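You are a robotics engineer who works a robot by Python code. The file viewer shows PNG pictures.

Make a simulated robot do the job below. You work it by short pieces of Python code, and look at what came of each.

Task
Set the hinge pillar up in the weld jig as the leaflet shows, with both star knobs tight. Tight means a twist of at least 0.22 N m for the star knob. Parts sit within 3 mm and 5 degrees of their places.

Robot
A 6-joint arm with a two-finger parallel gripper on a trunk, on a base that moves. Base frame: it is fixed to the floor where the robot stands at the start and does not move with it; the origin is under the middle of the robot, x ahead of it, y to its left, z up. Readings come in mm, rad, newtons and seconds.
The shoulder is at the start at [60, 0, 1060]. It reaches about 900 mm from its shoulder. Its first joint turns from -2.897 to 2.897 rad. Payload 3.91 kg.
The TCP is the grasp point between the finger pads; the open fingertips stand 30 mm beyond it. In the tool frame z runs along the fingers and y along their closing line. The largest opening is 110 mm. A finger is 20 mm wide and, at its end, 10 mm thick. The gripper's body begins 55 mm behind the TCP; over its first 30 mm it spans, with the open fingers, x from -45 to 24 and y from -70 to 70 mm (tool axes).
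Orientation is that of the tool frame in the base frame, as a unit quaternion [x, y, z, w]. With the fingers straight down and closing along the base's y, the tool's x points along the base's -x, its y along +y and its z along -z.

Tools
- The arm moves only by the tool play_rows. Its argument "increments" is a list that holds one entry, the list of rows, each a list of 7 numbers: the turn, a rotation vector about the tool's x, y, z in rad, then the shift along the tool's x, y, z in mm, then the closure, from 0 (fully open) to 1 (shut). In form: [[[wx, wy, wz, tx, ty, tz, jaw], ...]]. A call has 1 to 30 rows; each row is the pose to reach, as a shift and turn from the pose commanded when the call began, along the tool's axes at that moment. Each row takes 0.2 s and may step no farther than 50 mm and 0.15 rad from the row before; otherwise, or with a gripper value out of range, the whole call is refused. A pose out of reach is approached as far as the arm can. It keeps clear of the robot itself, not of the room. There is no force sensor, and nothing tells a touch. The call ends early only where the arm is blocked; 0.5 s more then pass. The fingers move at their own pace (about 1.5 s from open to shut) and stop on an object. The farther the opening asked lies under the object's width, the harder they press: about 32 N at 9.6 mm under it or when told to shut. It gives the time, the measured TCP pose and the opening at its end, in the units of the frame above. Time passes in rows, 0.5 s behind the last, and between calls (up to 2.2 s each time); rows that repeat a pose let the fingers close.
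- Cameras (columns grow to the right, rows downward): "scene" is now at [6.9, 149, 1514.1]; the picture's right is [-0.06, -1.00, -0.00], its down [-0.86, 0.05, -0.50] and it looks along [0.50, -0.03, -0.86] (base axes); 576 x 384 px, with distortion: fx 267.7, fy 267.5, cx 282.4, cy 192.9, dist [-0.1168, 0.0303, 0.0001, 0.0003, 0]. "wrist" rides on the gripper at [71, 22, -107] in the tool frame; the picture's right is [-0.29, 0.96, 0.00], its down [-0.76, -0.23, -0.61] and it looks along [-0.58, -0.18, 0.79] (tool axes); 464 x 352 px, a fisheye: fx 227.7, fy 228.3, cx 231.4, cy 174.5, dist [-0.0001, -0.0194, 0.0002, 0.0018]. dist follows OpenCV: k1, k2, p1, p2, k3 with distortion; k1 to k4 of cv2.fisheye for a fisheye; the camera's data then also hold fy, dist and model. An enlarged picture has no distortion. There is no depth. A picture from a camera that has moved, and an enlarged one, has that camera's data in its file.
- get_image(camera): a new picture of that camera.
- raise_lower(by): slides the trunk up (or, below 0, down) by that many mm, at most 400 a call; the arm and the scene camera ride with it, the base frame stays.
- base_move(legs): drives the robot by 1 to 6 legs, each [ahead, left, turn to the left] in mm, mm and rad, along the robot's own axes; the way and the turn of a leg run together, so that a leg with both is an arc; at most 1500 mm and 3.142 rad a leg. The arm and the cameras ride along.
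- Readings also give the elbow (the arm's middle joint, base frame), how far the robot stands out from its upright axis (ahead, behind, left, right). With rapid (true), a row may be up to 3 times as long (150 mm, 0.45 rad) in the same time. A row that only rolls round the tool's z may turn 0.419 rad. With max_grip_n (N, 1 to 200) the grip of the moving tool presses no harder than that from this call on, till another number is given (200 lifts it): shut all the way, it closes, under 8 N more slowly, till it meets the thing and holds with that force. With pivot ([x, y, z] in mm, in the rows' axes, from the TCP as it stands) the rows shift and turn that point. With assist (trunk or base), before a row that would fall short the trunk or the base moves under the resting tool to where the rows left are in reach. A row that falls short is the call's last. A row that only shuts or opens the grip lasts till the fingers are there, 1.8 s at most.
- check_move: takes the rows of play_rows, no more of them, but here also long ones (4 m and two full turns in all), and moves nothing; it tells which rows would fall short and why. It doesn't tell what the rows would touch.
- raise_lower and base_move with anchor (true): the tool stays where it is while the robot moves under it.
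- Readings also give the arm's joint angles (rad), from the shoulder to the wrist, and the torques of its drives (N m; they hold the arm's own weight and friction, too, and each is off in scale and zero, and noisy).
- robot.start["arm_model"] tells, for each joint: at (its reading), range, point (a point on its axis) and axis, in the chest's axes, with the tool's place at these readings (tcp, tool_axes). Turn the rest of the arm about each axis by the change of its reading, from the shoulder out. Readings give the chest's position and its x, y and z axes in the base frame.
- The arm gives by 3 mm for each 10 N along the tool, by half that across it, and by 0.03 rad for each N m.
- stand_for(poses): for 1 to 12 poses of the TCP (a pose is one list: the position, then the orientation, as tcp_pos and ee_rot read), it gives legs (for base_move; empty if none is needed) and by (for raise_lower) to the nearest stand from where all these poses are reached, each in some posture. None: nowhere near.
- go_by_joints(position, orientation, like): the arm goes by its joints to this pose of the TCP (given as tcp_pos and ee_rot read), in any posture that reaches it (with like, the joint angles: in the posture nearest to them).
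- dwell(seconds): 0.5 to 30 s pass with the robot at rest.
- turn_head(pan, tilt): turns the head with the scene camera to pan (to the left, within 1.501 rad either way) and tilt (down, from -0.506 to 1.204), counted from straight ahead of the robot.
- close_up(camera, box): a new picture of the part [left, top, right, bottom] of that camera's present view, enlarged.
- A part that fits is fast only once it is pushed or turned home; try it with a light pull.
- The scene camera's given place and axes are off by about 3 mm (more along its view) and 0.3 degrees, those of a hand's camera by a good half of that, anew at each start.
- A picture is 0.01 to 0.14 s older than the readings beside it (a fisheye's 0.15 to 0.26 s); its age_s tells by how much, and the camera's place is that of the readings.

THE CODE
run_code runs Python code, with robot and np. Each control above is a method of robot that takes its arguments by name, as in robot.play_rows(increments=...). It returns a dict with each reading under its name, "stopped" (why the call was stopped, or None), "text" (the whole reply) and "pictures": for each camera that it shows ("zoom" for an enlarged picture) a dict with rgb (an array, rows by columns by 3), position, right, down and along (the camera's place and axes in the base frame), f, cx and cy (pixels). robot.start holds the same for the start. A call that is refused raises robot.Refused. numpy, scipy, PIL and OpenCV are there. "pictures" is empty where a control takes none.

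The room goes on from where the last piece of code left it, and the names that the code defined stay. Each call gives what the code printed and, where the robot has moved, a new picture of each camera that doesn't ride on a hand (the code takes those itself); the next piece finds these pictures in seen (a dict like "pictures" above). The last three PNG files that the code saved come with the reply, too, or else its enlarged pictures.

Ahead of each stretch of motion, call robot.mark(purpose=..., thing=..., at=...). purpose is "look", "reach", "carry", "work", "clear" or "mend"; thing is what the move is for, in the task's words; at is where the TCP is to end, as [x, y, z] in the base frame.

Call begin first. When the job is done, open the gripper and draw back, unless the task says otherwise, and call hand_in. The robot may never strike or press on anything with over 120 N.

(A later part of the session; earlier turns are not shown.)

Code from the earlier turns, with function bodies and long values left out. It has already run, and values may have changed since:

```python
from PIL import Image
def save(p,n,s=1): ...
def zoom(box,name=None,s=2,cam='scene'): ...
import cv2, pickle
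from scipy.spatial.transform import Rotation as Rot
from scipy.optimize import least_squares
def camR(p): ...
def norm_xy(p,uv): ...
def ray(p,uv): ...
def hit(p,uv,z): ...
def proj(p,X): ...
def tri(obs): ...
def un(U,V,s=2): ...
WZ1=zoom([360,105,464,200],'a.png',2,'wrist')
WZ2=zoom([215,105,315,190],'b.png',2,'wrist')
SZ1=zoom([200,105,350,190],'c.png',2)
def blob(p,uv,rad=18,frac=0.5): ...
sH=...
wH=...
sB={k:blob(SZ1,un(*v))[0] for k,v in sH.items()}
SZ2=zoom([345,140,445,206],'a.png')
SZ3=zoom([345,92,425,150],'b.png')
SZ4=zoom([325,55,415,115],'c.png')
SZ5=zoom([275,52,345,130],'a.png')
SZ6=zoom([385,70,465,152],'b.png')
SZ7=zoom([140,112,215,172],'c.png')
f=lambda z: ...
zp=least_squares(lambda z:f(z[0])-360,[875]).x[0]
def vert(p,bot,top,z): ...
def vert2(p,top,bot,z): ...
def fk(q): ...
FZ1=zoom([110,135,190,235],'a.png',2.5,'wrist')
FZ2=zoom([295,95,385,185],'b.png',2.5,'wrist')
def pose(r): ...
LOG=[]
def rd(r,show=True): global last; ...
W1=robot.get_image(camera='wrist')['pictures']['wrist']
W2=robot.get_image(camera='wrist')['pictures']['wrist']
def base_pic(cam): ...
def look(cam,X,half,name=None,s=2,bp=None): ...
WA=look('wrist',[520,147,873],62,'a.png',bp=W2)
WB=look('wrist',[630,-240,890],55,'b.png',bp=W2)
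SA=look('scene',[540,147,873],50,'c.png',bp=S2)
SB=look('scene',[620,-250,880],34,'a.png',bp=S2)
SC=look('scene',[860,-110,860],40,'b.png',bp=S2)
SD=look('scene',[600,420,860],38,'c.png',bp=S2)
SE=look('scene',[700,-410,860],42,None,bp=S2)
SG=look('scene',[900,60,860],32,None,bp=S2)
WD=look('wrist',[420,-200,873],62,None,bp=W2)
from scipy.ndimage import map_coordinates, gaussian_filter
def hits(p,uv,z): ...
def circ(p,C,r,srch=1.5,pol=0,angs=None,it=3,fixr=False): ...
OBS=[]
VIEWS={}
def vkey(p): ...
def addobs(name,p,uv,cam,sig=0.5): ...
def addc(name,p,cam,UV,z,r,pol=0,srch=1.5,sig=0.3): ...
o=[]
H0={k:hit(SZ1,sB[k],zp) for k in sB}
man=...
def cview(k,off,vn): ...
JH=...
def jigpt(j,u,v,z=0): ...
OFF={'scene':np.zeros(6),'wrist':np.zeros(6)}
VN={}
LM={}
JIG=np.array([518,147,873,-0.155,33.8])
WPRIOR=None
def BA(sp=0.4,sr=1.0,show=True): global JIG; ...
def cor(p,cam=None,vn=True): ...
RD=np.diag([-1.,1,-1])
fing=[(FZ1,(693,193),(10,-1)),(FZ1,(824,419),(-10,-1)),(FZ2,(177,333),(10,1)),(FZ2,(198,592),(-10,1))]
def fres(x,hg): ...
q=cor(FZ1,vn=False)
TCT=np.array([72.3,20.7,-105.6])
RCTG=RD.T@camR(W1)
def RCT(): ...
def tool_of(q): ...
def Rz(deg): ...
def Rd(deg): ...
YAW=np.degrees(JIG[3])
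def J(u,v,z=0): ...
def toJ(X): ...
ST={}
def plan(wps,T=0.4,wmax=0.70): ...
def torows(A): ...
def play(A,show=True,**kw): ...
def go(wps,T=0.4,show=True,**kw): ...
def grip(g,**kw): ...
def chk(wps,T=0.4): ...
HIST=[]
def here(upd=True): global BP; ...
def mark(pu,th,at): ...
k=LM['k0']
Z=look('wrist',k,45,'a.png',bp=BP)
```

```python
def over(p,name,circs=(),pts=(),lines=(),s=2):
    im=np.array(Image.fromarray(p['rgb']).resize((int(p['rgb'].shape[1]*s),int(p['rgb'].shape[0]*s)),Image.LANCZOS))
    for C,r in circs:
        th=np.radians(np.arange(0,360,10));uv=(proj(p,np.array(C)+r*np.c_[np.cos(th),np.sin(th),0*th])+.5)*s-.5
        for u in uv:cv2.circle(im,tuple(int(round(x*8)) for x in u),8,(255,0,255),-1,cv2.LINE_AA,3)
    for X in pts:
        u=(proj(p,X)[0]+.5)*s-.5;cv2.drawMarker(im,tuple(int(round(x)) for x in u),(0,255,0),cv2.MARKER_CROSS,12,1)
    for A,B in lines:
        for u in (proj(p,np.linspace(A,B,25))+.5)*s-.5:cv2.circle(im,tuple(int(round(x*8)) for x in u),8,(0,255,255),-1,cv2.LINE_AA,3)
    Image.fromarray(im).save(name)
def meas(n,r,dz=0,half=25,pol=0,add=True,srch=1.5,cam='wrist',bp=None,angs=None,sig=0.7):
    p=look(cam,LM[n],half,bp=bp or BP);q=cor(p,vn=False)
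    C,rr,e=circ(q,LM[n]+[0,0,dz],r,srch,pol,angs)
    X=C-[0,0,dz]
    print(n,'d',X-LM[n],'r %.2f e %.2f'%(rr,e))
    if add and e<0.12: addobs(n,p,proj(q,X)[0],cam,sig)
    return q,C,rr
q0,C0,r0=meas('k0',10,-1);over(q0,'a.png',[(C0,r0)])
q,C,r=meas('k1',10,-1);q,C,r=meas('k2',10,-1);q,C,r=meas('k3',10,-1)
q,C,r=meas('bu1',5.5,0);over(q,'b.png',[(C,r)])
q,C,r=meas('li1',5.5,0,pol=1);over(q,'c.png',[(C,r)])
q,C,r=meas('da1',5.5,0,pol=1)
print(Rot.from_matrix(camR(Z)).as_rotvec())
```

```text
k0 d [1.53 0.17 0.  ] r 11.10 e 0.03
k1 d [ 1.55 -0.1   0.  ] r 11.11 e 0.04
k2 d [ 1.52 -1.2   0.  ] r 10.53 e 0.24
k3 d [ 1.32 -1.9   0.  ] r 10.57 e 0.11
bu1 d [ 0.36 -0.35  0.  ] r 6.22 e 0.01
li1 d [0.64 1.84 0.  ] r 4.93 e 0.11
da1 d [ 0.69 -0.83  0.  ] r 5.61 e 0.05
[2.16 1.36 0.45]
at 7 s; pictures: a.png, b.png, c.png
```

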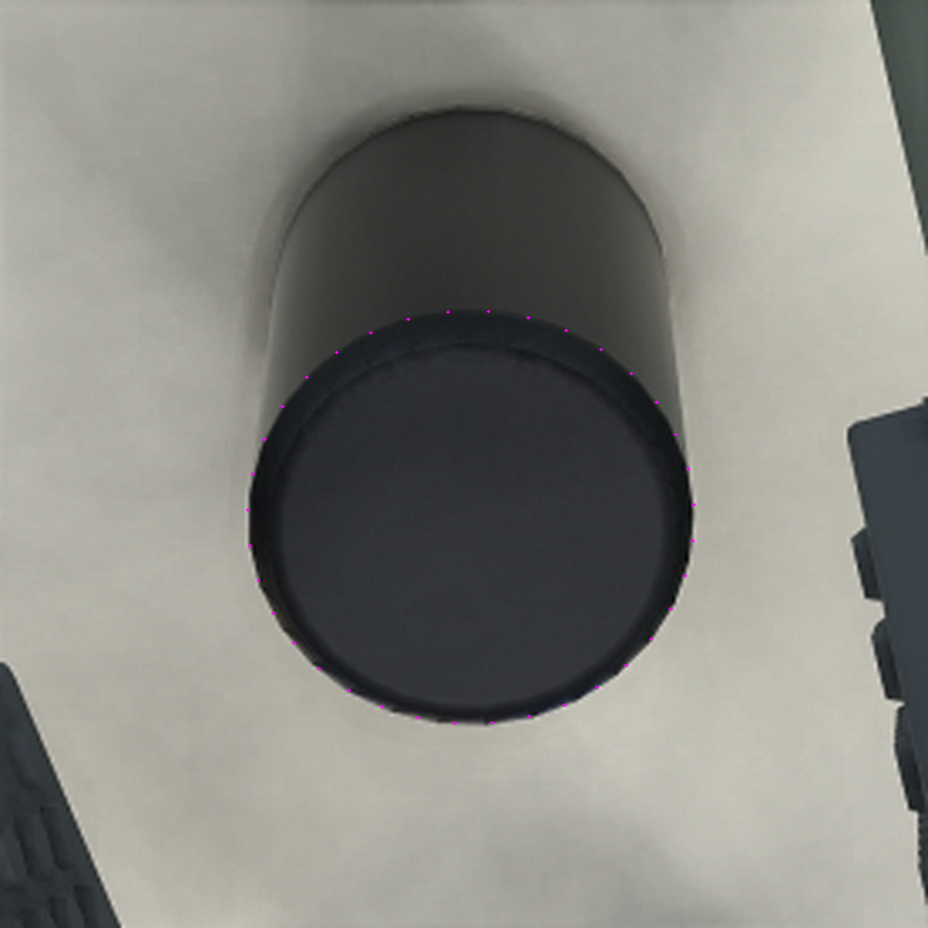

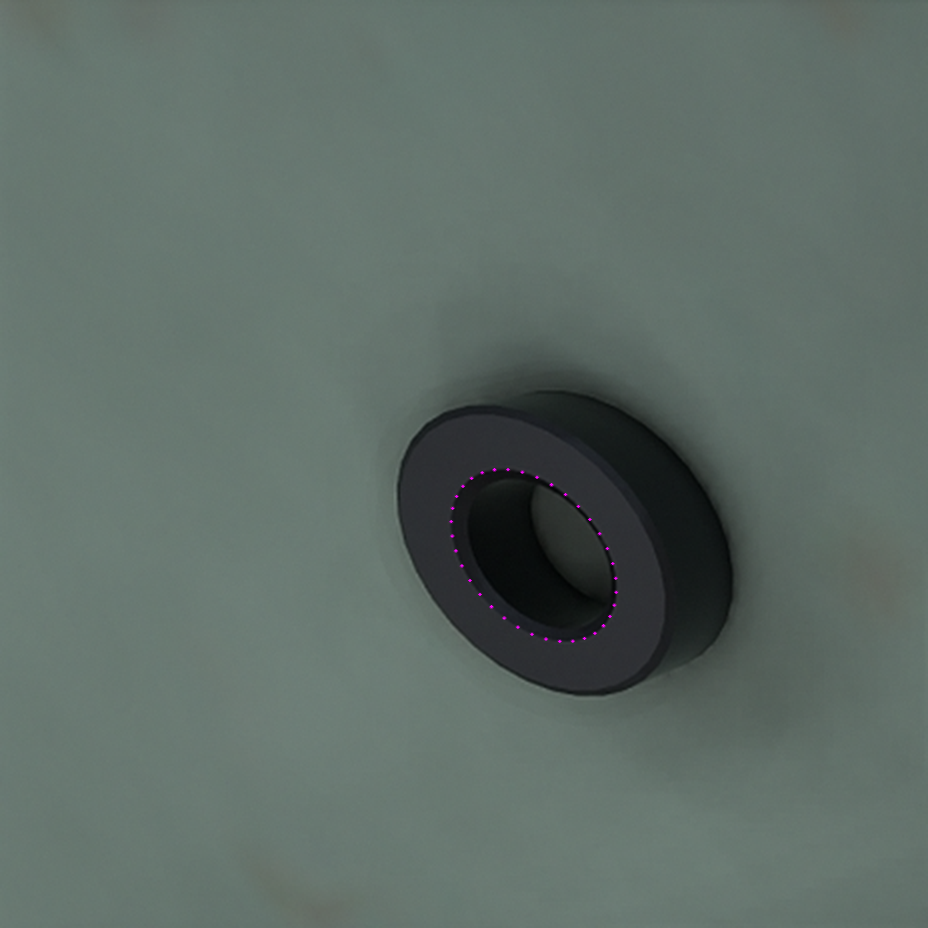

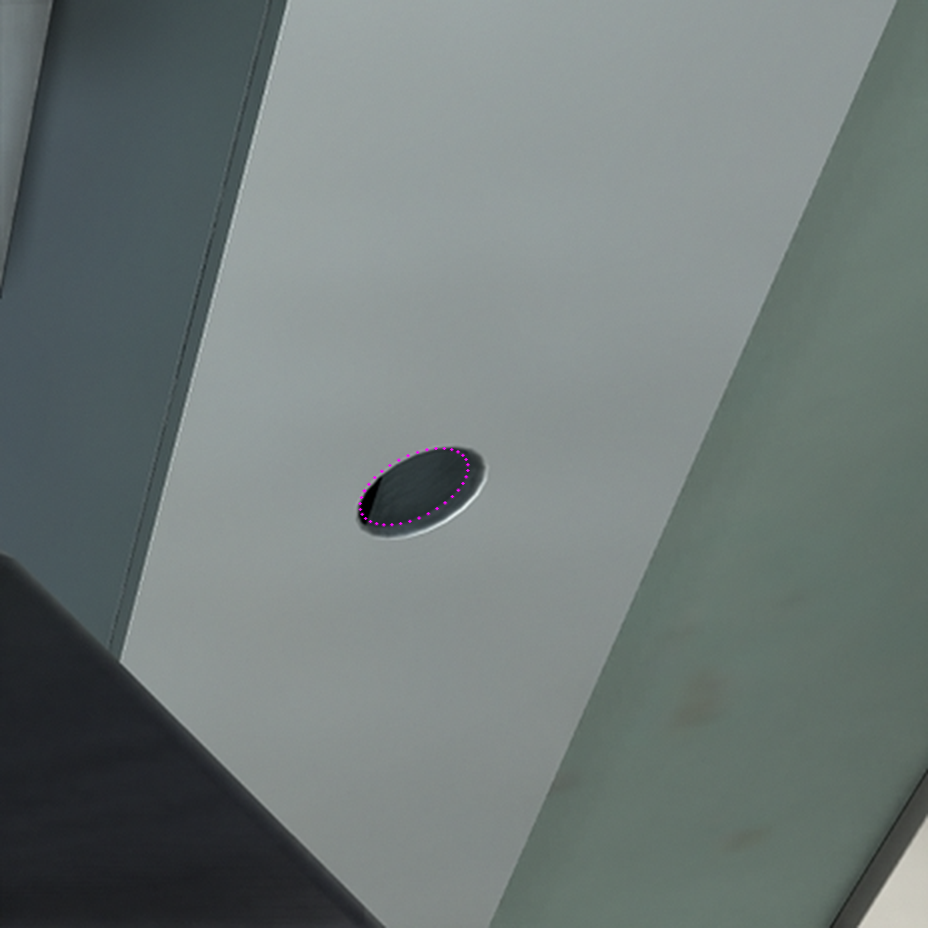

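```python
kk=vkey(BP);OBS[:]=[o for o in OBS if not(o[1]==kk and o[0] in('k3','li1'))]
meas('k2',11,-1,srch=3);meas('k3',11,-1,srch=3.5);meas('li1',5.6,0,pol=1,srch=4)
def manual(n,UV,half=25,bp=None,cam='wrist'):
    p=look(cam,LM[n],half,bp=bp or BP);addobs(n,p,un(*UV),cam,1.0)
s=BA()
for k in VN:print(k,VN[k])
for n in ['k0','k1','k2','k3','bu1','li1','da1']:print(n,LM[n])
P,R=here()
p=look('wrist',LM['k0'],25,bp=BP);print(circ(cor(p),LM['k0']-[0,0,1],11))
```

```text
k2 d [ 1.29 -0.58  0.  ] r 11.07 e 0.04
k3 d [ 1.19 -1.37  0.  ] r 11.00 e 0.14
li1 d [1.72 2.54 0.  ] r 5.74 e 0.04
rms 0.33464044323419206 bad []
off {'scene': array([ 1.27, -4.46, -1.13,  2.41, -1.23,  0.66]), 'wrist': array([-0.41, -1.22,  1.01, -2.16,  2.1 ,  0.37])} 
jig [523.09 146.15 877.29  -0.16  34.01] -8.97685129023348
(np.float64(6.9), np.float64(149.0), np.float64(1514.1)) [ 0.01  0.03 -0.03  0.04 -0.19 -0.06]
(np.float64(192.7), np.float64(-275.2), np.float64(1257.2)) [ 0.21  0.05 -0.17 -0.78  0.25 -0.09]
(np.float64(153.1), np.float64(148.7), np.float64(1596.3)) [ 0.04 -0.05  0.07  0.01  0.09  0.06]
(np.float64(335.6), np.float64(-276.3), np.float64(1341.9)) [-0.03  0.08  0.35  1.1  -0.37  0.27]
(np.float64(549.4), np.float64(-123.7), np.float64(1060.5)) [-0.23 -0.11 -0.2  -0.13 -0.15 -0.07]
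k0 [ 616.54 -156.8   901.31]
k1 [ 608.66 -206.39  901.34]
k2 [ 600.75 -255.82  901.63]
k3 [ 592.88 -305.08  901.51]
bu1 [ 523.84 -246.59  860.74]
li1 [748.9    6.5  882.49]
da1 [ 637.75 -408.67  872.19]
tool(cam) [ 616.36 -156.17  952.98] J [ 139.3  -284.06   75.69] -read [0.26 0.83 0.88] -cmd [ 1.62  0.04 -2.02] rot-cmd [-3.92  4.55  0.19] rot-read [ 1.59 -1.91 -2.58]
(array([ 616.56, -156.79,  900.31]), np.float64(11.071568859270252), 0.03472781960427618)
at 7 s; pictures: 068_zoom.png, 069_zoom.png, 071_zoom.png
```

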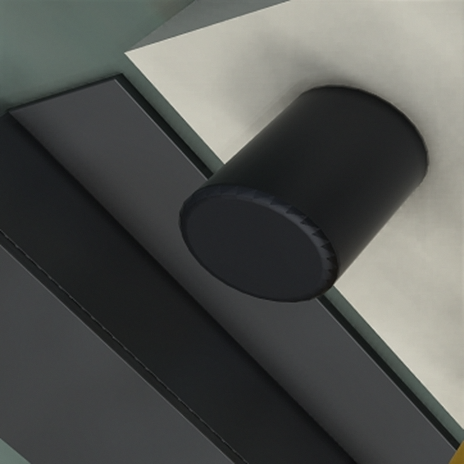

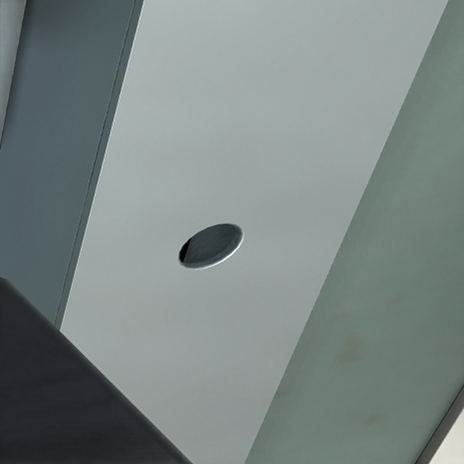

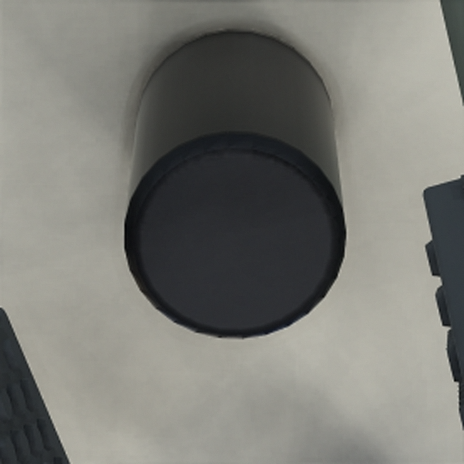

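```python
FING=[(FZ1,un(693,193,2.5),10,-1,110.1),(FZ1,un(824,419,2.5),-10,-1,110.1),(FZ2,un(177,333,2.5),10,1,110.1),(FZ2,un(198,592,2.5),-10,1,110.1),
(Z,un(175,607),10,-1,36.2),(Z,un(271,833),-10,-1,36.2),(Z,un(703,462),10,1,36.2)]
def intool(p,t=None):
    q=dict(p);q['position']=TCT if t is None else t;q['right'],q['down'],q['along']=RCT().T;return q
def fit_tct():
    global TCT
    def fr(x):
        return np.concatenate([proj(intool(p,x[:3]),[np.sign(fx)*x[4],sg*(g/2+x[3]),30])[0]-uv for p,uv,fx,sg,g in FING])
    s=least_squares(fr,[72,21,-106,0.5,10]);print(s.x,s.fun);TCT=s.x[:3]
fit_tct()
P,R=here()
```

```text
[  72.8    20.65 -106.2     0.78    9.9 ] [-0.61  0.76  0.75  0.23  0.13  0.38 -0.46 -1.08  0.09  0.23  0.21  0.36 -0.11 -0.83]
tool(cam) [ 616.86 -156.2   952.37] J [ 139.8  -284.01   75.08] -read [0.76 0.8  0.27] -cmd [ 2.11  0.01 -2.63] rot-cmd [-3.92  4.55  0.19] rot-read [ 1.59 -1.91 -2.58]
at 7 s; pictures: none, as the robot has not moved
```

```python
YAW=np.degrees(JIG[3]);k=LM['k0']
go([dict(p=[k[0],k[1],908],R=Rd(YAW),v=110)])
P,R=here(False)
grip(0)
P,R=here(False)
Z=look('wrist',k-[0,0,10],40,'a.png',bp=BP)
C,r,e=circ(cor(Z),k-[0,0,1],11);print(C,r,e,R.T@(C-P))
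```

```text
t 8.0 stop None tcp [614.8, -159.4, 908.6] [0.078, 0.997, 0.003, 0.001] gap 36.2 
 q [0.367, 0.871, 0.0, 1.621, 0.009, 0.648, -0.222] tau [0.56, -17.08, -0.05, -4.83, -0.15, -0.08, -0.16] chest [147.4, -0.4, 1141.8]
tool(cam) [ 615.99 -158.36  907.73] J [ 139.28 -286.28   30.44] -read [ 1.19  1.04 -0.87] -cmd [ 1.56 -1.54 -2.89] rot-cmd [ 0.36  1.44 -0.62] rot-read [-1.54 -0.65 -1.34]
t 8.8 stop None tcp [614.5, -159.3, 909.1] [0.078, 0.997, 0.003, 0.0] gap 20.8 
 q [0.367, 0.869, 0.0, 1.623, 0.009, 0.649, -0.222] tau [0.8, -16.99, -0.05, -4.91, -0.12, -0.07, -0.19] chest [147.4, -0.4, 1141.8]
tool(cam) [ 615.71 -158.21  908.2 ] J [ 138.97 -286.17   30.9 ] -read [ 1.21  1.09 -0.9 ] -cmd [ 1.28 -1.39 -2.43] rot-cmd [-0.14  2.23 -0.55] rot-read [-2.2  -1.85 -1.27]
[ 616.67 -158.46  900.31] 10.127060287979036 0.1311578001582312 [-0.97 -0.13  7.89]
at 9 s; pictures: scene, a.png
```

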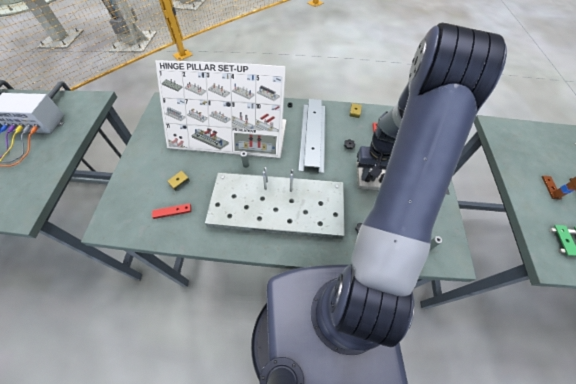

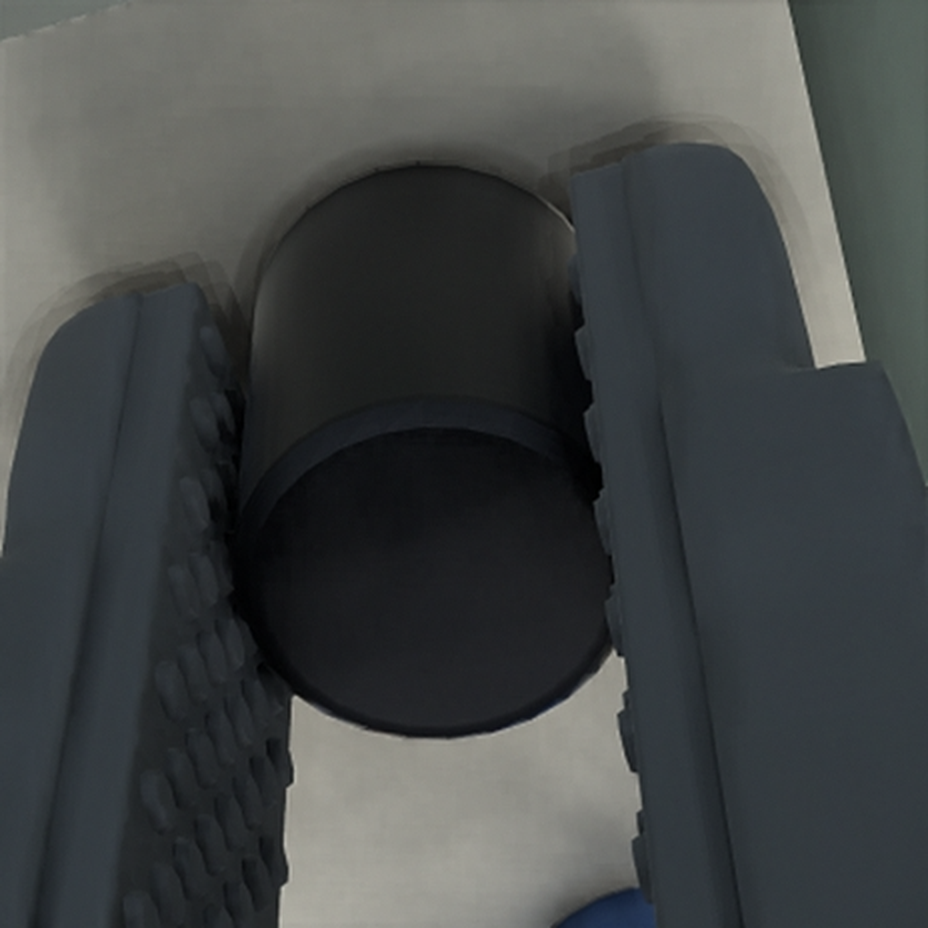

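```python
ST['bp']=np.array([1.8,-0.7,-2.6]);ST['bR']=Rot.from_rotvec([-0.0018,0.003,0]).as_matrix()
h=LM['B0'];mark('carry','black rest pin',h+[0,0,37])
go([dict(d=[0,0,32],v=80),dict(p=J(100,-230,105),R=Rd(YAW)),dict(p=J(25,-100,105)),dict(p=J(30,115,100)),dict(p=h+[0,0,78],v=180),dict(p=h+[0,0,64],v=70)])
P,R=here(False)
Z=look('wrist',P+R@[0,0,42],40,'a.png',bp=BP);save(BP,'b.png',2)
```

```text
t 13.1 stop None tcp [576.4, 273.1, 942.5] [0.078, 0.997, 0.002, 0.0] gap 20.8 
 q [-0.639, 0.826, 0.0, 1.55, 0.003, 0.761, 0.787] tau [0.64, -17.7, -0.16, -6.31, -0.14, -0.05, -0.15] chest [146.3, 0.8, 1142.3]
tool(cam) [577.42 273.15 940.78] J [ 33.84 133.92  63.49] -read [ 1.02  0.05 -1.72] -cmd [ 1.46 -1.74 -3.11] rot-cmd [ 2.6   0.58 -0.87] rot-read [ 0.41 -2.11 -1.41]
at 13 s; pictures: scene, a.png, b.png
```

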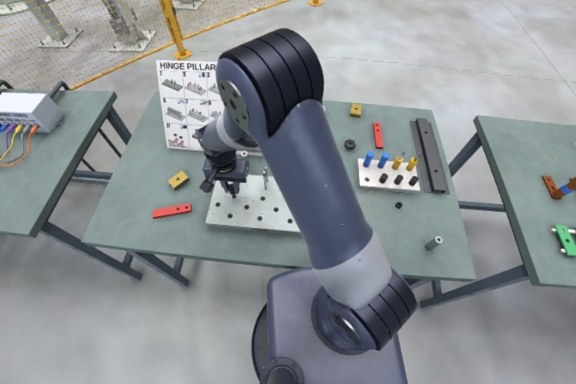

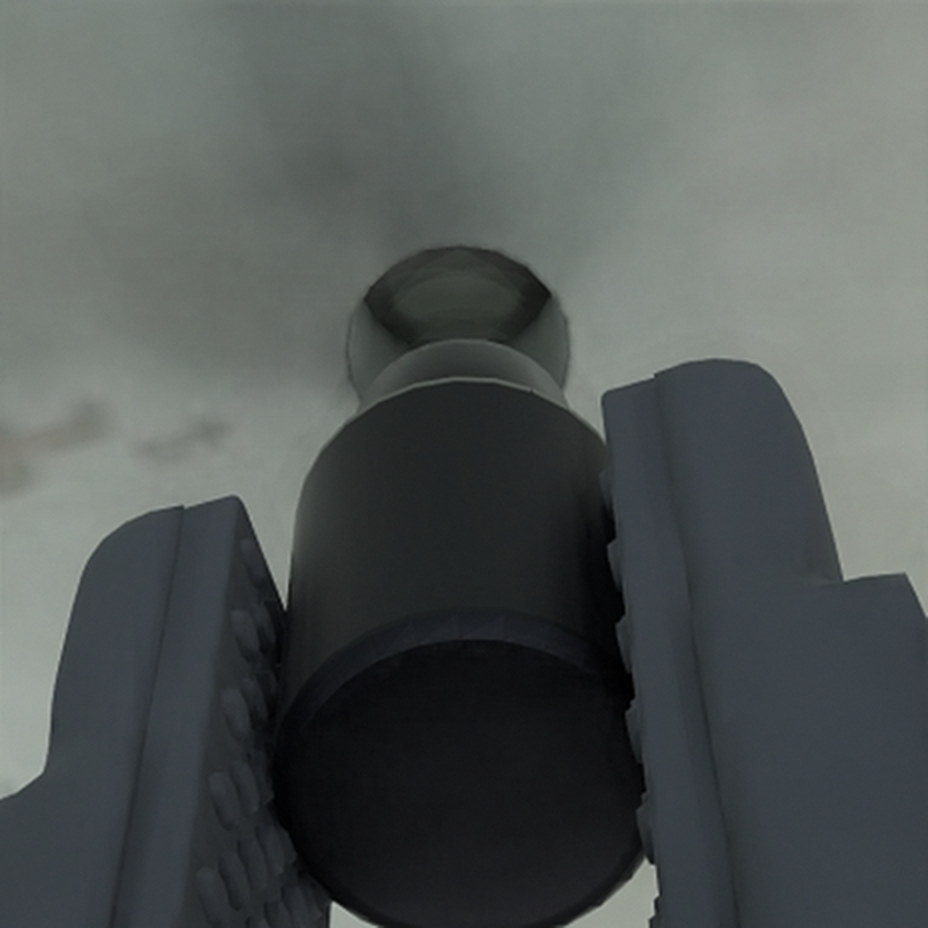

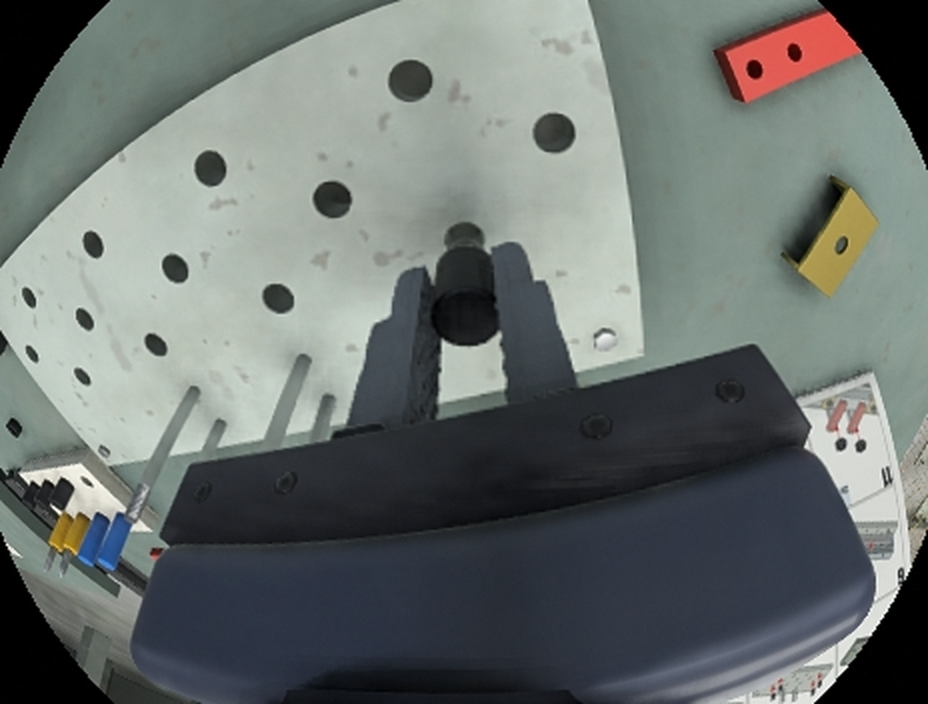

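```python
def inview(X,maxang=52):
    q=cor(BP);d=camR(q).T@(X-q['position']);uv=proj(q,X)[0]
    return np.degrees(np.arctan2(np.hypot(d[0],d[1]),d[2]))<maxang and 8<uv[1]<340 and 8<uv[0]<456
def holes(names,show=True):
    o=[]
    for n in names:
        if not inview(LM[n]):continue
        p=look('wrist',LM[n],22,bp=BP);q=cor(p,vn=False)
        C,rr,e=circ(q,LM[n],8,2.5,1)
        ok=e<0.08 and abs(rr-8)<0.25
        o.append(f"{n}:{np.round((C-LM[n])[:2],1)} r{rr:.2f} e{e:.2f}{'' if ok else ' X'}")
        if ok:addobs(n,p,proj(q,C)[0],'wrist',0.7)
    if show:print('; '.join(o))
def solve_view(sp=0.6,sr=1.5):
    k=vkey(BP);ob=[o for o in OBS if o[1]==k]
    if not ob:return
    def res(n):
        O,R=cview(k,OFF,{k:n});c=(np.array([LM[o[0]] for o in ob])-O)@R
        return np.r_[((c[:,:2]/c[:,2:]-[o[2] for o in ob])/np.array([o[3] for o in ob])[:,None]).ravel(),n/[sp,sp,sp,sr,sr,sr]]
    s=least_squares(res,np.zeros(6),loss='soft_l1',f_scale=2);VN[k]=s.x;print('view',s.x,'rms %.2f'%np.sqrt((s.fun[:-6]**2).mean()),len(ob))
holes(['F0','M0','M1','F1','B1','M2','B2','F2','M3'])
s=BA()
for k in VN:print(k,VN[k])
fit_tct();P,R=here(False)
# pin in the tool frame (flip z so that circ's level circles apply)
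q=intool(Z)
near=np.arange(-50,85,4)
Cs,rs,e=circ(q,[-0.3,0,37],11,1.2,angs=near,fixr=True);print('shoulder',Cs,rs,e)
Ct,rt,e=circ(q,[-0.3,0,7],10,0.7,angs=near,fixr=True);print('top',Ct,rt,e)
for z in (46,48,50,52): print(circ(q,[-0.3,0,z],7.5,1.0,angs=np.arange(-35,70,4)))
over(q,'a.png',[(Cs,rs),(Ct,rt),([Cs[0],Cs[1],49],7.5)])
```

```text
F0:[-0.  -0.7] r7.97 e0.04; M0:[-0.3 -1.1] r8.04 e0.03; M1:[-0.4 -0.3] r8.00 e0.03; F1:[-0.   0.1] r8.00 e0.03; B1:[-0.7  0.1] r8.00 e0.03; M2:[-0.3  0.6] r7.99 e0.03; B2:[-0.6  1.1] r7.98 e0.04; F2:[-0.1  1.1] r7.96 e0.03; M3:[-0.4  1.6] r7.92 e0.04
rms 0.3521203744106207 bad []
off {'scene': array([ 0.62, -3.29, -1.27,  2.65,  0.1 ,  0.52]), 'wrist': array([-0.67, -1.67,  0.2 , -2.08,  1.26, -0.41])} 
jig [522.23 145.73 876.79  -0.16  34.01] -8.984158372976918
(np.float64(6.9), np.float64(149.0), np.float64(1514.1)) [ 0.    0.01 -0.05  0.06 -0.18 -0.1 ]
(np.float64(192.7), np.float64(-275.2), np.float64(1257.2)) [ 0.15 -0.11 -0.3  -0.57  0.37 -0.49]
(np.float64(153.1), np.float64(148.7), np.float64(1596.3)) [ 0.04 -0.03  0.08 -0.06  0.08  0.08]
(np.float64(335.6), np.float64(-276.3), np.float64(1341.9)) [-0.02  0.01  0.22  1.17 -0.34 -0.12]
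(np.float64(549.4), np.float64(-123.7), np.float64(1060.5)) [-0.3  -0.4  -0.42 -0.11 -0.06 -0.27]
(np.float64(509.0), np.float64(304.7), np.float64(1048.5)) [ 0.11  0.57  0.48 -0.39 -0.14  1.13]
[  72.73   20.79 -106.19    0.77    9.9 ] [-0.6   0.56  0.73  0.06  0.22  0.54 -0.37 -0.86  0.05  0.16  0.16  0.33 -0.15 -0.74]
tool(cam) [576.61 273.75 941.66] J [ 33.72 134.94  64.87] -read [ 0.21  0.65 -0.84] -cmd [ 0.66 -1.13 -2.24] rot-cmd [2.21 0.44 0.25] rot-read [ 0.02 -2.25 -0.28]
shoulder [-0.65 -0.07 37.  ] 11 0.03255313140286642
top [-0.44  0.13  7.  ] 10 0.019655912550466503
(array([-5.63, -1.43, 46.  ]), np.float64(12.01547278513972), 0.026153192585613994)
(array([ 0.72,  0.28, 48.  ]), np.float64(7.535838757561347), 0.01515347224983632)
(array([-0.21,  0.01, 50.  ]), np.float64(7.633300510947489), 0.01479999180895053)
(array([-1.14, -0.26, 52.  ]), np.float64(7.731098217375893), 0.014954557916322386)
at 13 s; pictures: a.png
```

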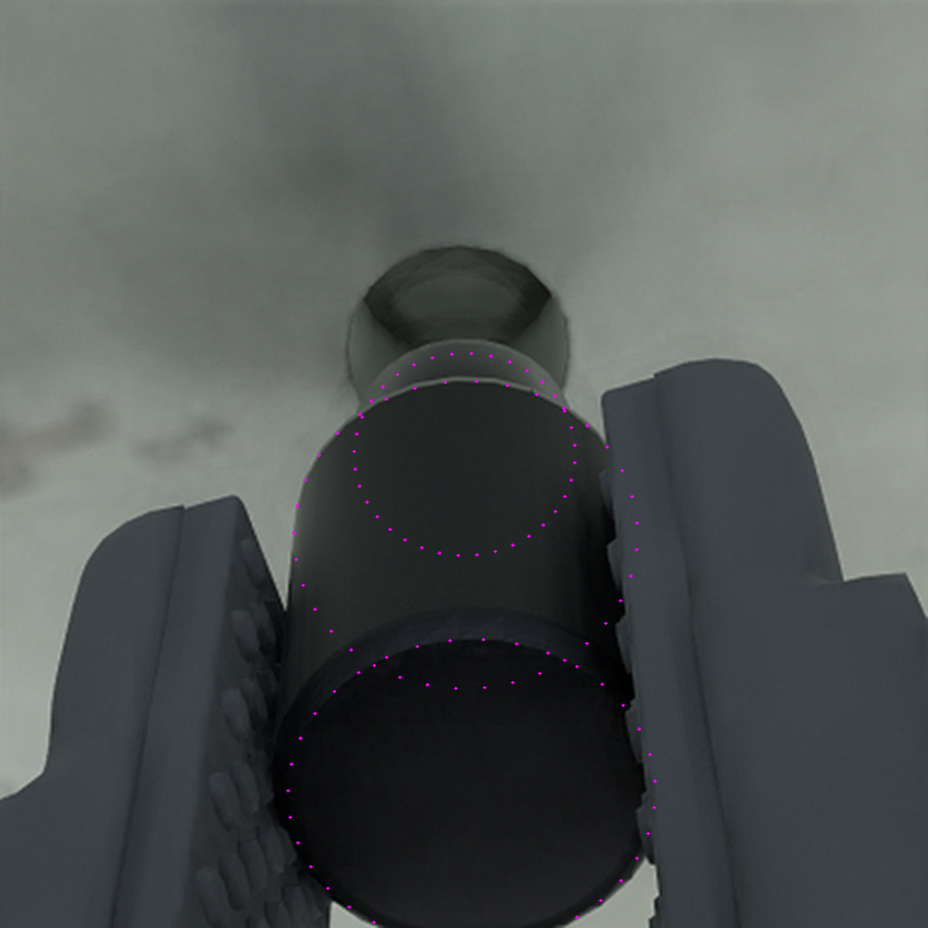

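```python
def ins(tip_t,target,sh,press=2,v=40,P=None,R=None):
    P,R=tool_of(cor(BP));tip=P+R@np.array(tip_t);d=target-tip;dz=target[2]+sh-press-P[2]
    print('lateral',d[:2],'dz',dz)
    return go([dict(d=[d[0],d[1],-2],v=20),dict(d=[0,0,dz+2],v=v)],T=0.3)
mark('work','black rest pin',LM['B0']+[0,0,37])
ins([-0.65,-0.05,52],LM['B0'],37)
P,R=here(False)
Z=look('wrist',P+R@[0,0,32],40,'a.png',bp=BP)
```

```text
lateral [-0.47 -0.04] dz -29.87011767905119
t 14.5 stop None tcp [574.5, 273.4, 914.9] [0.078, 0.997, 0.002, 0.001] gap 20.8 
 q [-0.642, 0.887, 0.0, 1.548, 0.002, 0.702, 0.792] tau [0.19, -14.92, -0.05, -4.85, -0.01, 0.04, -0.14] chest [146.1, 0.6, 1142.4]
tool(cam) [574.51 275.62 915.89] J [ 31.35 136.46  39.11] -read [0.01 2.22 0.99] -cmd [-0.98  0.78  1.87] rot-cmd [ 1.17 -0.73 -0.41] rot-read [-0.86 -1.42 -0.94]
at 15 s; pictures: scene, a.png
```

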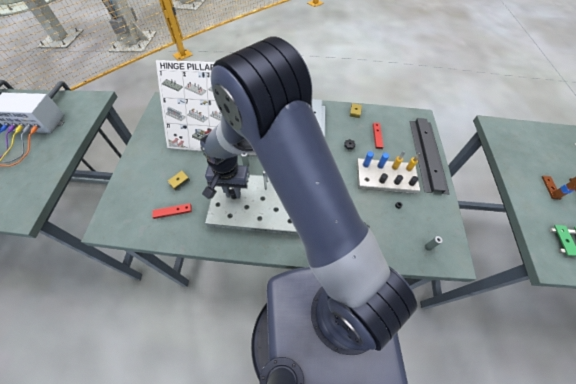

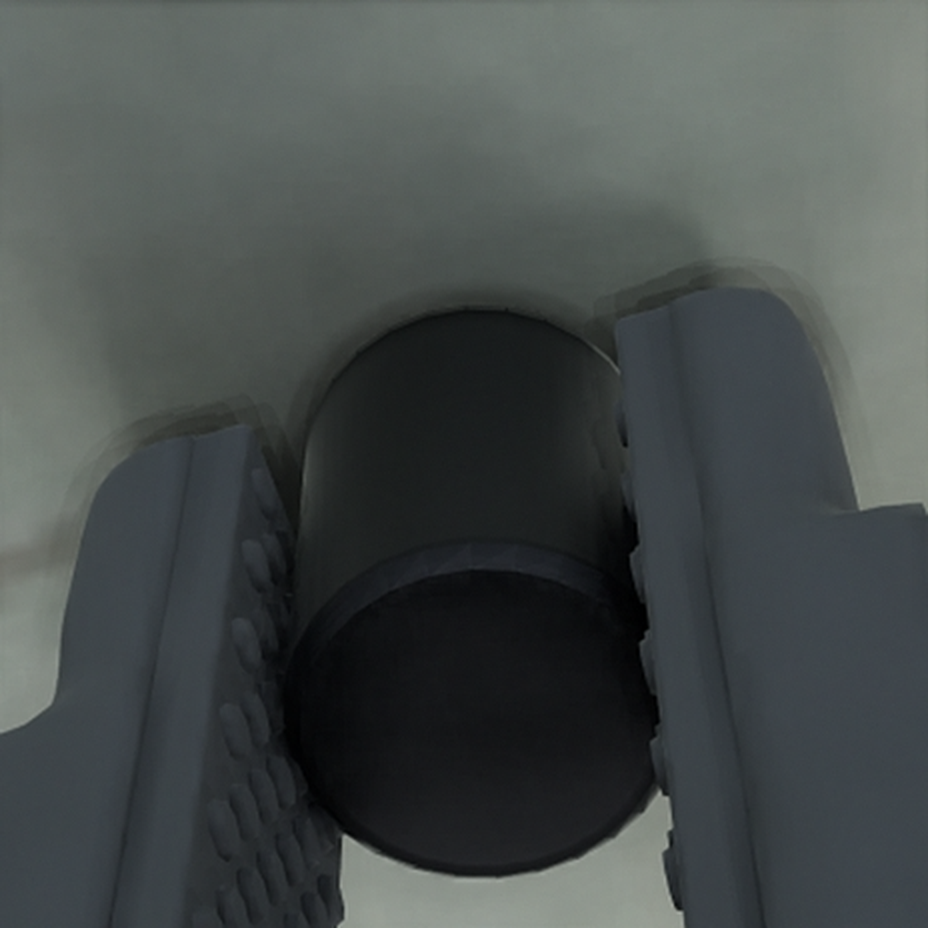

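```python
def loc(names,upd=False):
    holes(names,show=False);solve_view();P,R=tool_of(cor(BP));print('J',toJ(P),'tilt',Rot.from_matrix(R@Rd(YAW).T).as_rotvec()*1e3,'-cmd',P-ST['P'])
    if upd: ST['bp']=P-ST['P']
    return P,R
holes(['F0','M0','M1','F1','B1','M2','B2','F2']);solve_view();P,R=tool_of(cor(BP));print(toJ(P),P-ST['P'])
print(circ(intool(Z),[-0.3,0,37],11,1.2,angs=near,fixr=True),circ(intool(Z),[-0.3,0,7],10,.7,angs=near,fixr=True))
```

```text
F0:[-1.5  1.7] r8.12 e0.03; M0:[-1.   2.2] r8.18 e0.04; M1:[-1.2  1. ] r8.17 e0.03; F1:[-1.6  0.5] r8.20 e0.04; B1:[-0.9  0.4] r8.17 e0.04; M2:[-1.3 -0.1] r8.19 e0.03; B2:[-1.1 -0.9] r8.16 e0.03; F2:[-1.9 -0.7] r8.16 e0.04
view [ 1.42 -2.02 -1.75  0.6  -0.46  0.49] rms 0.34 8
[ 33.11 134.79  37.36] [ 0.5  -1.14  0.13]
(array([-0.68, -0.06, 37.  ]), 11, 0.041673992221264555) (array([-0.5 ,  0.16,  7.  ]), 10, 0.02300994334826978)
at 15 s; pictures: 102_zoom.png, 103_zoom.png, 104_zoom.png
```

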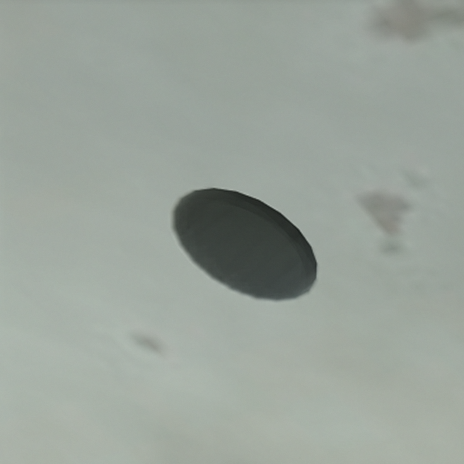

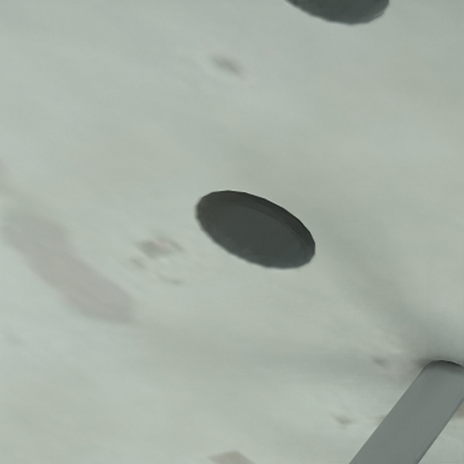

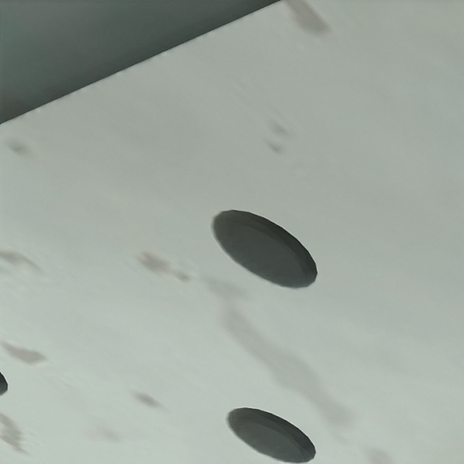

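```python
def row(g): return np.r_[ST['P'],Rot.from_matrix(ST['R']).as_quat(),g]
def go(wps,T=0.4,show=True,pre=None,post=None,**kw):
    g0=ST['gap']
    if pre is not None: ST['gap']=pre
    A=plan(wps,T)
    if pre is not None: A=np.vstack([row(pre),A])
    if post is not None: A=np.vstack([A,np.r_[A[-1,:7],post]])
    if len(A)>30:print('rows',len(A))
    return play(A,show,**kw)
s=BA(sp=0.9,sr=1.2,show=True);fit_tct();YAW=np.degrees(JIG[3])
for h_ in HIST:
    p_=dict(position=h_[0],right=h_[1][:,0],down=h_[1][:,1],along=h_[1][:,2])
    P_,R_=tool_of(cor(p_,'wrist'));print(P_,P_-h_[4],P_-h_[2],Rot.from_matrix(R_@h_[5].T).as_rotvec()*1e3)
print([ (n,LM[n]) for n in ('k0','k1')])
```

```text
rms 0.32749419236347577 bad []
off {'scene': array([ 0.82, -4.05, -1.6 ,  1.79, -1.29,  0.28]), 'wrist': array([-0.13, -1.51,  0.56, -1.87,  2.16, -0.6 ])} 
jig [522.19 146.69 877.3   -0.16  33.99] -8.957550066426348
[  72.75   20.65 -106.21    0.77    9.91] [-0.66  0.45  0.62  0.02  0.23  0.66 -0.44 -0.74  0.12  0.09  0.15  0.32 -0.05 -0.72]
[ 616.08 -155.66  952.28] [ 1.33  0.55 -2.72] [-0.02  1.34  0.18] [-3.73  4.23  0.  ]
[ 616.08 -155.66  952.28] [ 1.33  0.55 -2.72] [-0.02  1.34  0.18] [-3.73  4.23  0.  ]
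[ 616.08 -155.66  952.28] [ 1.33  0.55 -2.72] [-0.02  1.34  0.18] [-3.73  4.23  0.  ]
[ 615.62 -157.88  907.9 ] [ 1.19 -1.06 -2.72] [ 0.82  1.52 -0.7 ] [ 0.36  1.44 -0.62]
[ 615.33 -157.73  908.37] [ 0.9  -0.91 -2.26] [ 0.83  1.57 -0.73] [-0.14  2.23 -0.55]
[576.54 274.76 942.16] [ 0.59 -0.13 -1.74] [ 0.14  1.66 -0.34] [ 1.63  0.71 -0.  ]
[576.54 274.76 942.16] [ 0.59 -0.13 -1.74] [ 0.14  1.66 -0.34] [ 1.63  0.71 -0.  ]
[575.92 274.7  914.63] [ 0.43 -0.15  0.61] [ 1.42  1.3  -0.27] [ 1.21 -0.83 -0.22]
[('k0', array([ 615.73, -156.24,  901.31])), ('k1', array([ 607.89, -205.8 ,  901.34]))]
at 15 s; pictures: none, as the robot has not moved
```

```python
def given_ct():
    d={}
    for h_ in HIST: d[tuple(h_[0])]=h_
    t=[h_[3].T@(h_[0]-h_[2]) for h_ in d.values()];r=[Rot.from_matrix(RCTG.T@h_[3].T@h_[1]).as_rotvec()*1e3 for h_ in d.values()]
    return np.mean(t,0),np.std(t,0),np.mean(r,0),np.std(r,0),len(t)
print(given_ct())
TG=np.array([71.5,21.8,-107.2])
WPRIOR=lambda o:np.r_[(TG+RCTG@o[:3]-TCT)/0.4,o[3:]/3]
s=BA(sp=0.9,sr=1.2);fit_tct();YAW=np.degrees(JIG[3])
ST['bp']=np.array([1.0,-1.5,-2.5]);ST['bR']=Rot.from_rotvec([0.0005,0.0015,0]).as_matrix()
k=LM['k1'];mark('clear','black rest pin',J(34,135,95))
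def to_rack(k,z,g=36,via=None):
    kj=toJ(k)
    return (via or [])+[dict(p=J(kj[0]-8,kj[1]+12,z-877+62),R=Rd(YAW)),dict(p=[k[0],k[1],z+38],v=150),dict(p=[k[0],k[1],z],v=80)]
mark('reach','black rest pin',[k[0],k[1],908.3])
go([dict(d=[0,0,36],v=120)]+to_rack(k,908.3,via=[dict(p=J(28,100,100)),dict(p=J(28,-110,100))]),pre=36)
P,R=here(False)
for n in ('k1','k2','k3'):q,C,r=meas(n,11,-1,srch=2.5,add=False);print(R.T@(C-P))
q,C,r=meas('bu1',6.2,0,add=False)
Z=look('wrist',P+R@[0,0,22],40,'a.png',bp=BP)
```

```text
(array([  71.58,   22.29, -107.14]), array([0.16, 0.74, 0.91]), array([-1.62, -0.71,  1.33]), array([0.6 , 0.87, 1.19]), 5)
rms 0.32767482900460393 bad []
off {'scene': array([ 1.86, -3.85, -2.12,  1.72, -1.15,  0.17]), 'wrist': array([-1.45, -1.34,  0.27, -1.83,  2.24, -0.73])} 
jig [521.63 145.53 877.6   -0.16  33.99] -8.949231360090085
[  72.75   20.64 -106.21    0.77    9.91] [-0.68  0.41  0.6  -0.01  0.24  0.7  -0.44 -0.69  0.13  0.06  0.15  0.31 -0.03 -0.7 ]
t 19.8 stop None tcp [604.7, -207.6, 908.9] [0.079, 0.997, 0.0, 0.0] gap 36.0 
 q [0.473, 0.887, 0.0, 1.581, 0.002, 0.674, -0.323] tau [0.53, -17.12, -0.06, -5.11, -0.08, -0.15, -0.15] chest [145.4, -0.7, 1141.3]
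tool(cam) [ 603.86 -208.27  908.64] J [ 136.27 -336.7    31.04] -read [-0.84 -0.67 -0.26] -cmd [-2.49 -2.8  -2.16] rot-cmd [ 1.17 -0.1  -0.47] rot-read [ 0.67 -1.6   1.48]
k1 d [-0.49 -0.54  0.  ] r 10.17 e 0.16
[-2.84  1.21  7.97]
k2 d [-1.48 -0.64  0.  ] r 10.20 e 0.35
[ -1.83 -49.11   7.66]
k3 d [-1.12  0.07  0.  ] r 10.94 e 0.14
[ -2.06 -98.26   7.74]
bu1 d [-0.65 -0.04  0.  ] r 6.15 e 0.01
at 20 s; pictures: scene, a.png
```

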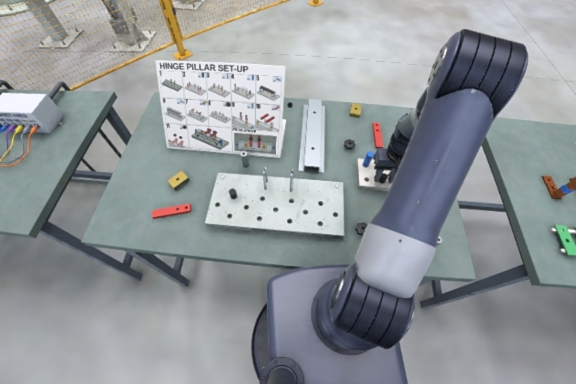

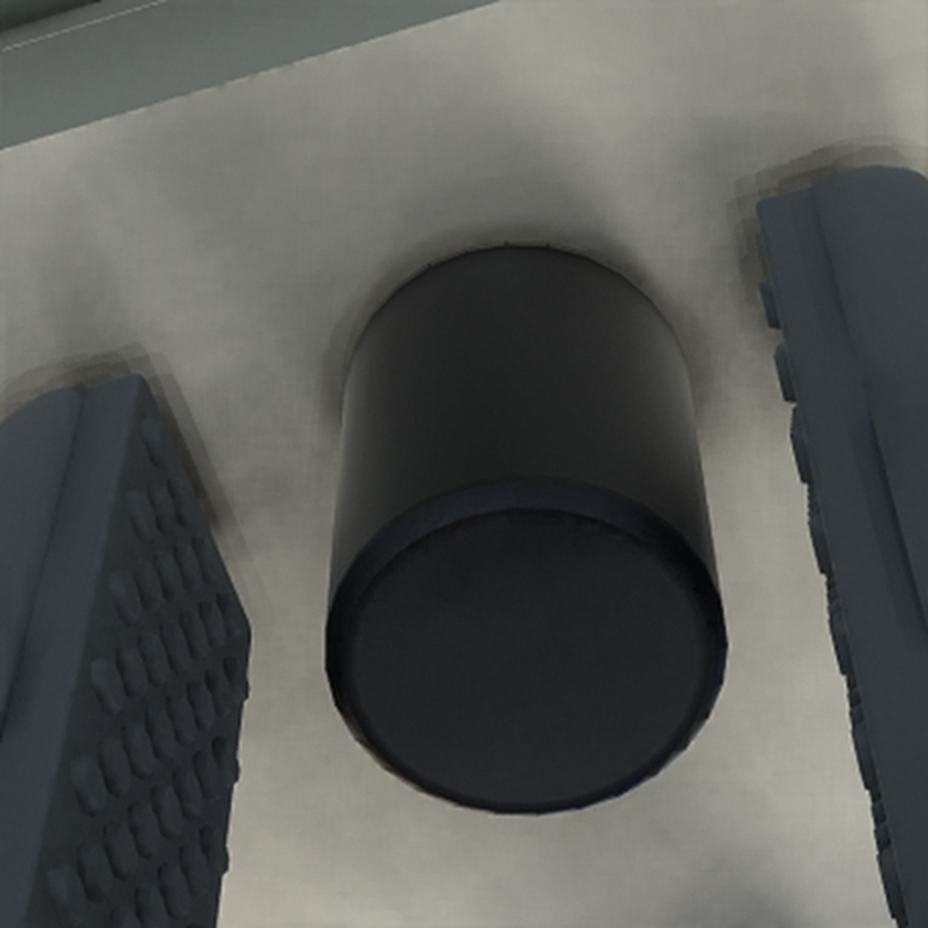

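```python
seen_=set()
Cc=np.array([146.2,-0.3,1142.]);Rc=Rz(np.degrees(-0.0058))
for h_ in HIST:
    if tuple(h_[0]) in seen_:continue
    seen_.add(tuple(h_[0]))
    l=[l for l in LOG if np.allclose(l['tcp_pos'],h_[2])][0]
    t,Rf,_=fk(l['joint angles']);F=Cc+Rc@t
    p_=dict(position=h_[0],right=h_[1][:,0],down=h_[1][:,1],along=h_[1][:,2]);P_,R_=tool_of(cor(p_,'wrist'))
    print('cmd',h_[4],'fk-cmd',F-h_[4],'read-cmd',h_[2]-h_[4],'cam-cmd',P_-h_[4],'rot fk',Rot.from_matrix(Rc@Rf@h_[5].T).as_rotvec()*1e3,l['chest position'],l['chest axes'][0],l['robot x, y, heading'])
q=intool(Z);print(circ(q,[-2.5,1.2,37],11,1.2,angs=near,fixr=True),circ(q,[-2.5,1.2,7],10,.8,fixr=False))
```

```text
cmd [ 614.75 -156.21  955.  ] fk-cmd [ 0.91 -1.36 -2.18] read-cmd [ 1.35 -0.79 -2.9 ] cam-cmd [ 0.79 -0.61 -2.37] rot fk [-3.75  3.82 -0.76] [147.4, -0.4, 1141.8] [1.0, -0.0058, -0.0008] [141.1, -1.1, -0.004]
cmd [ 614.43 -156.81  910.63] fk-cmd [ 0.73 -2.56 -1.72] read-cmd [ 0.37 -2.59 -2.03] cam-cmd [ 0.57 -2.23 -2.4 ] rot fk [ 0.42  0.96 -1.11] [147.4, -0.4, 1141.8] [1.0, -0.0058, -0.0008] [141.1, -1.1, -0.004]
cmd [ 614.43 -156.81  910.63] fk-cmd [ 0.06 -2.3  -1.2 ] read-cmd [ 0.07 -2.49 -1.53] cam-cmd [ 0.29 -2.08 -1.94] rot fk [ 0.79  1.89 -1.1 ] [147.4, -0.4, 1141.8] [1.0, -0.0058, -0.0008] [141.1, -1.1, -0.004]
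cmd [575.95 274.89 943.89] fk-cmd [ 0.29 -3.26 -0.96] read-cmd [ 0.45 -1.79 -1.39] cam-cmd [ 0.01 -1.29 -1.43] rot fk [2.48 0.38 0.71] [146.3, 0.8, 1142.3] [1.0, -0.0058, -0.0008] [141.1, -1.1, -0.004]
cmd [575.48 274.84 914.02] fk-cmd [ 0.08 -2.22  1.34] read-cmd [-0.98 -1.44  0.88] cam-cmd [-0.14 -1.3   0.91] rot fk [ 1.87 -0.06 -0.65] [146.1, 0.6, 1142.4] [1.0, -0.0059, -0.0006] [141.2, -1.1, -0.004]
cmd [ 606.36 -205.47  910.8 ] fk-cmd [-1.39 -1.88 -1.68] read-cmd [-1.66 -2.13 -1.9 ] cam-cmd [-2.49 -2.8  -2.16] rot fk [ 1.66  1.17 -1.17] [145.4, -0.7, 1141.3] [1.0, -0.0058, -0.0008] [141.1, -1.1, -0.004]
(array([-2.43,  1.18, 37.  ]), 11, 0.024143455100334776) (array([-2.2 ,  1.34,  7.  ]), np.float64(10.041366090937231), 0.10695335153315799)
at 20 s; pictures: none, as the robot has not moved
```

```python
def pin_in_hand(sh,x0=(0,0),name='a.png',srch=2.0):
    P,R=tool_of(cor(BP));Z=look('wrist',P+R@[0,0,sh],34,bp=BP);q=intool(Z)
    C,r,e=circ(q,[x0[0],x0[1],sh],11,srch,1,angs=near,fixr=True)
    S,r2,e2=circ(q,[C[0]+.2,C[1]+.05,sh+13.5],7.68,0.7,0,angs=np.arange(-30,64,4),fixr=True)
    print('shoulder',C,'e %.2f'%e,'spigot',S,'e %.2f'%e2);over(q,name,[(C,11),(S,7.68)],s=1.6)
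    return C
d=R@np.array([-2.4,1.2,0]);d[2]=0
go([dict(d=d,v=20)],T=0.2,post=0)
ST['bp']=np.array([-1.5,-1.8,-2.0])
h=LM['B3'];mark('carry','black rest pin',h+[0,0,37])
go([dict(d=[0,0,32],v=80),dict(p=J(115,-290,100),R=Rd(YAW)),dict(p=J(42,-150,95)),dict(p=h+[0,0,76],v=150),dict(p=h+[0,0,59],v=60)])
here(False);P,R=loc(['F3','M4','M3','F2','B2','M2','B1','F1'])
C=pin_in_hand(37)
```

```text
t 21.0 stop None tcp [607.8, -205.8, 908.4] [0.079, 0.997, 0.0, 0.0] gap 20.8 
 q [0.468, 0.888, 0.0, 1.573, 0.0, 0.681, -0.318] tau [0.76, -17.39, -0.11, -5.28, -0.09, -0.05, -0.22] chest [145.4, -0.7, 1141.3]
t 23.6 stop None tcp [534.2, 6.4, 937.0] [0.079, 0.997, 0.0, 0.0] gap 20.8 
 q [-0.026, 0.641, 0.0, 2.0, 0.002, 0.501, 0.175] tau [1.21, -12.97, 0.08, -3.96, -0.06, -0.1, -0.17] chest [145.3, 1.1, 1141.4]
tool(cam) [534.87   6.32 937.22] J [  34.73 -135.45   59.62] -read [ 0.67 -0.08  0.22] -cmd [-0.84 -2.36 -1.38] rot-cmd [ 1.44  1.52 -0.98] rot-read [0.94 0.02 0.97]
view [-0.18  0.54  0.51  0.2  -0.27  0.66] rms 0.45 6
J [  34.51 -134.87   60.15] tilt [ 1.13 -0.25 -0.32] -cmd [-0.97 -1.75 -0.85]
shoulder [ 0.49  0.03 37.  ] e 0.02 spigot [ 0.68  0.07 50.5 ] e 0.01
at 24 s; pictures: scene, a.png
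```

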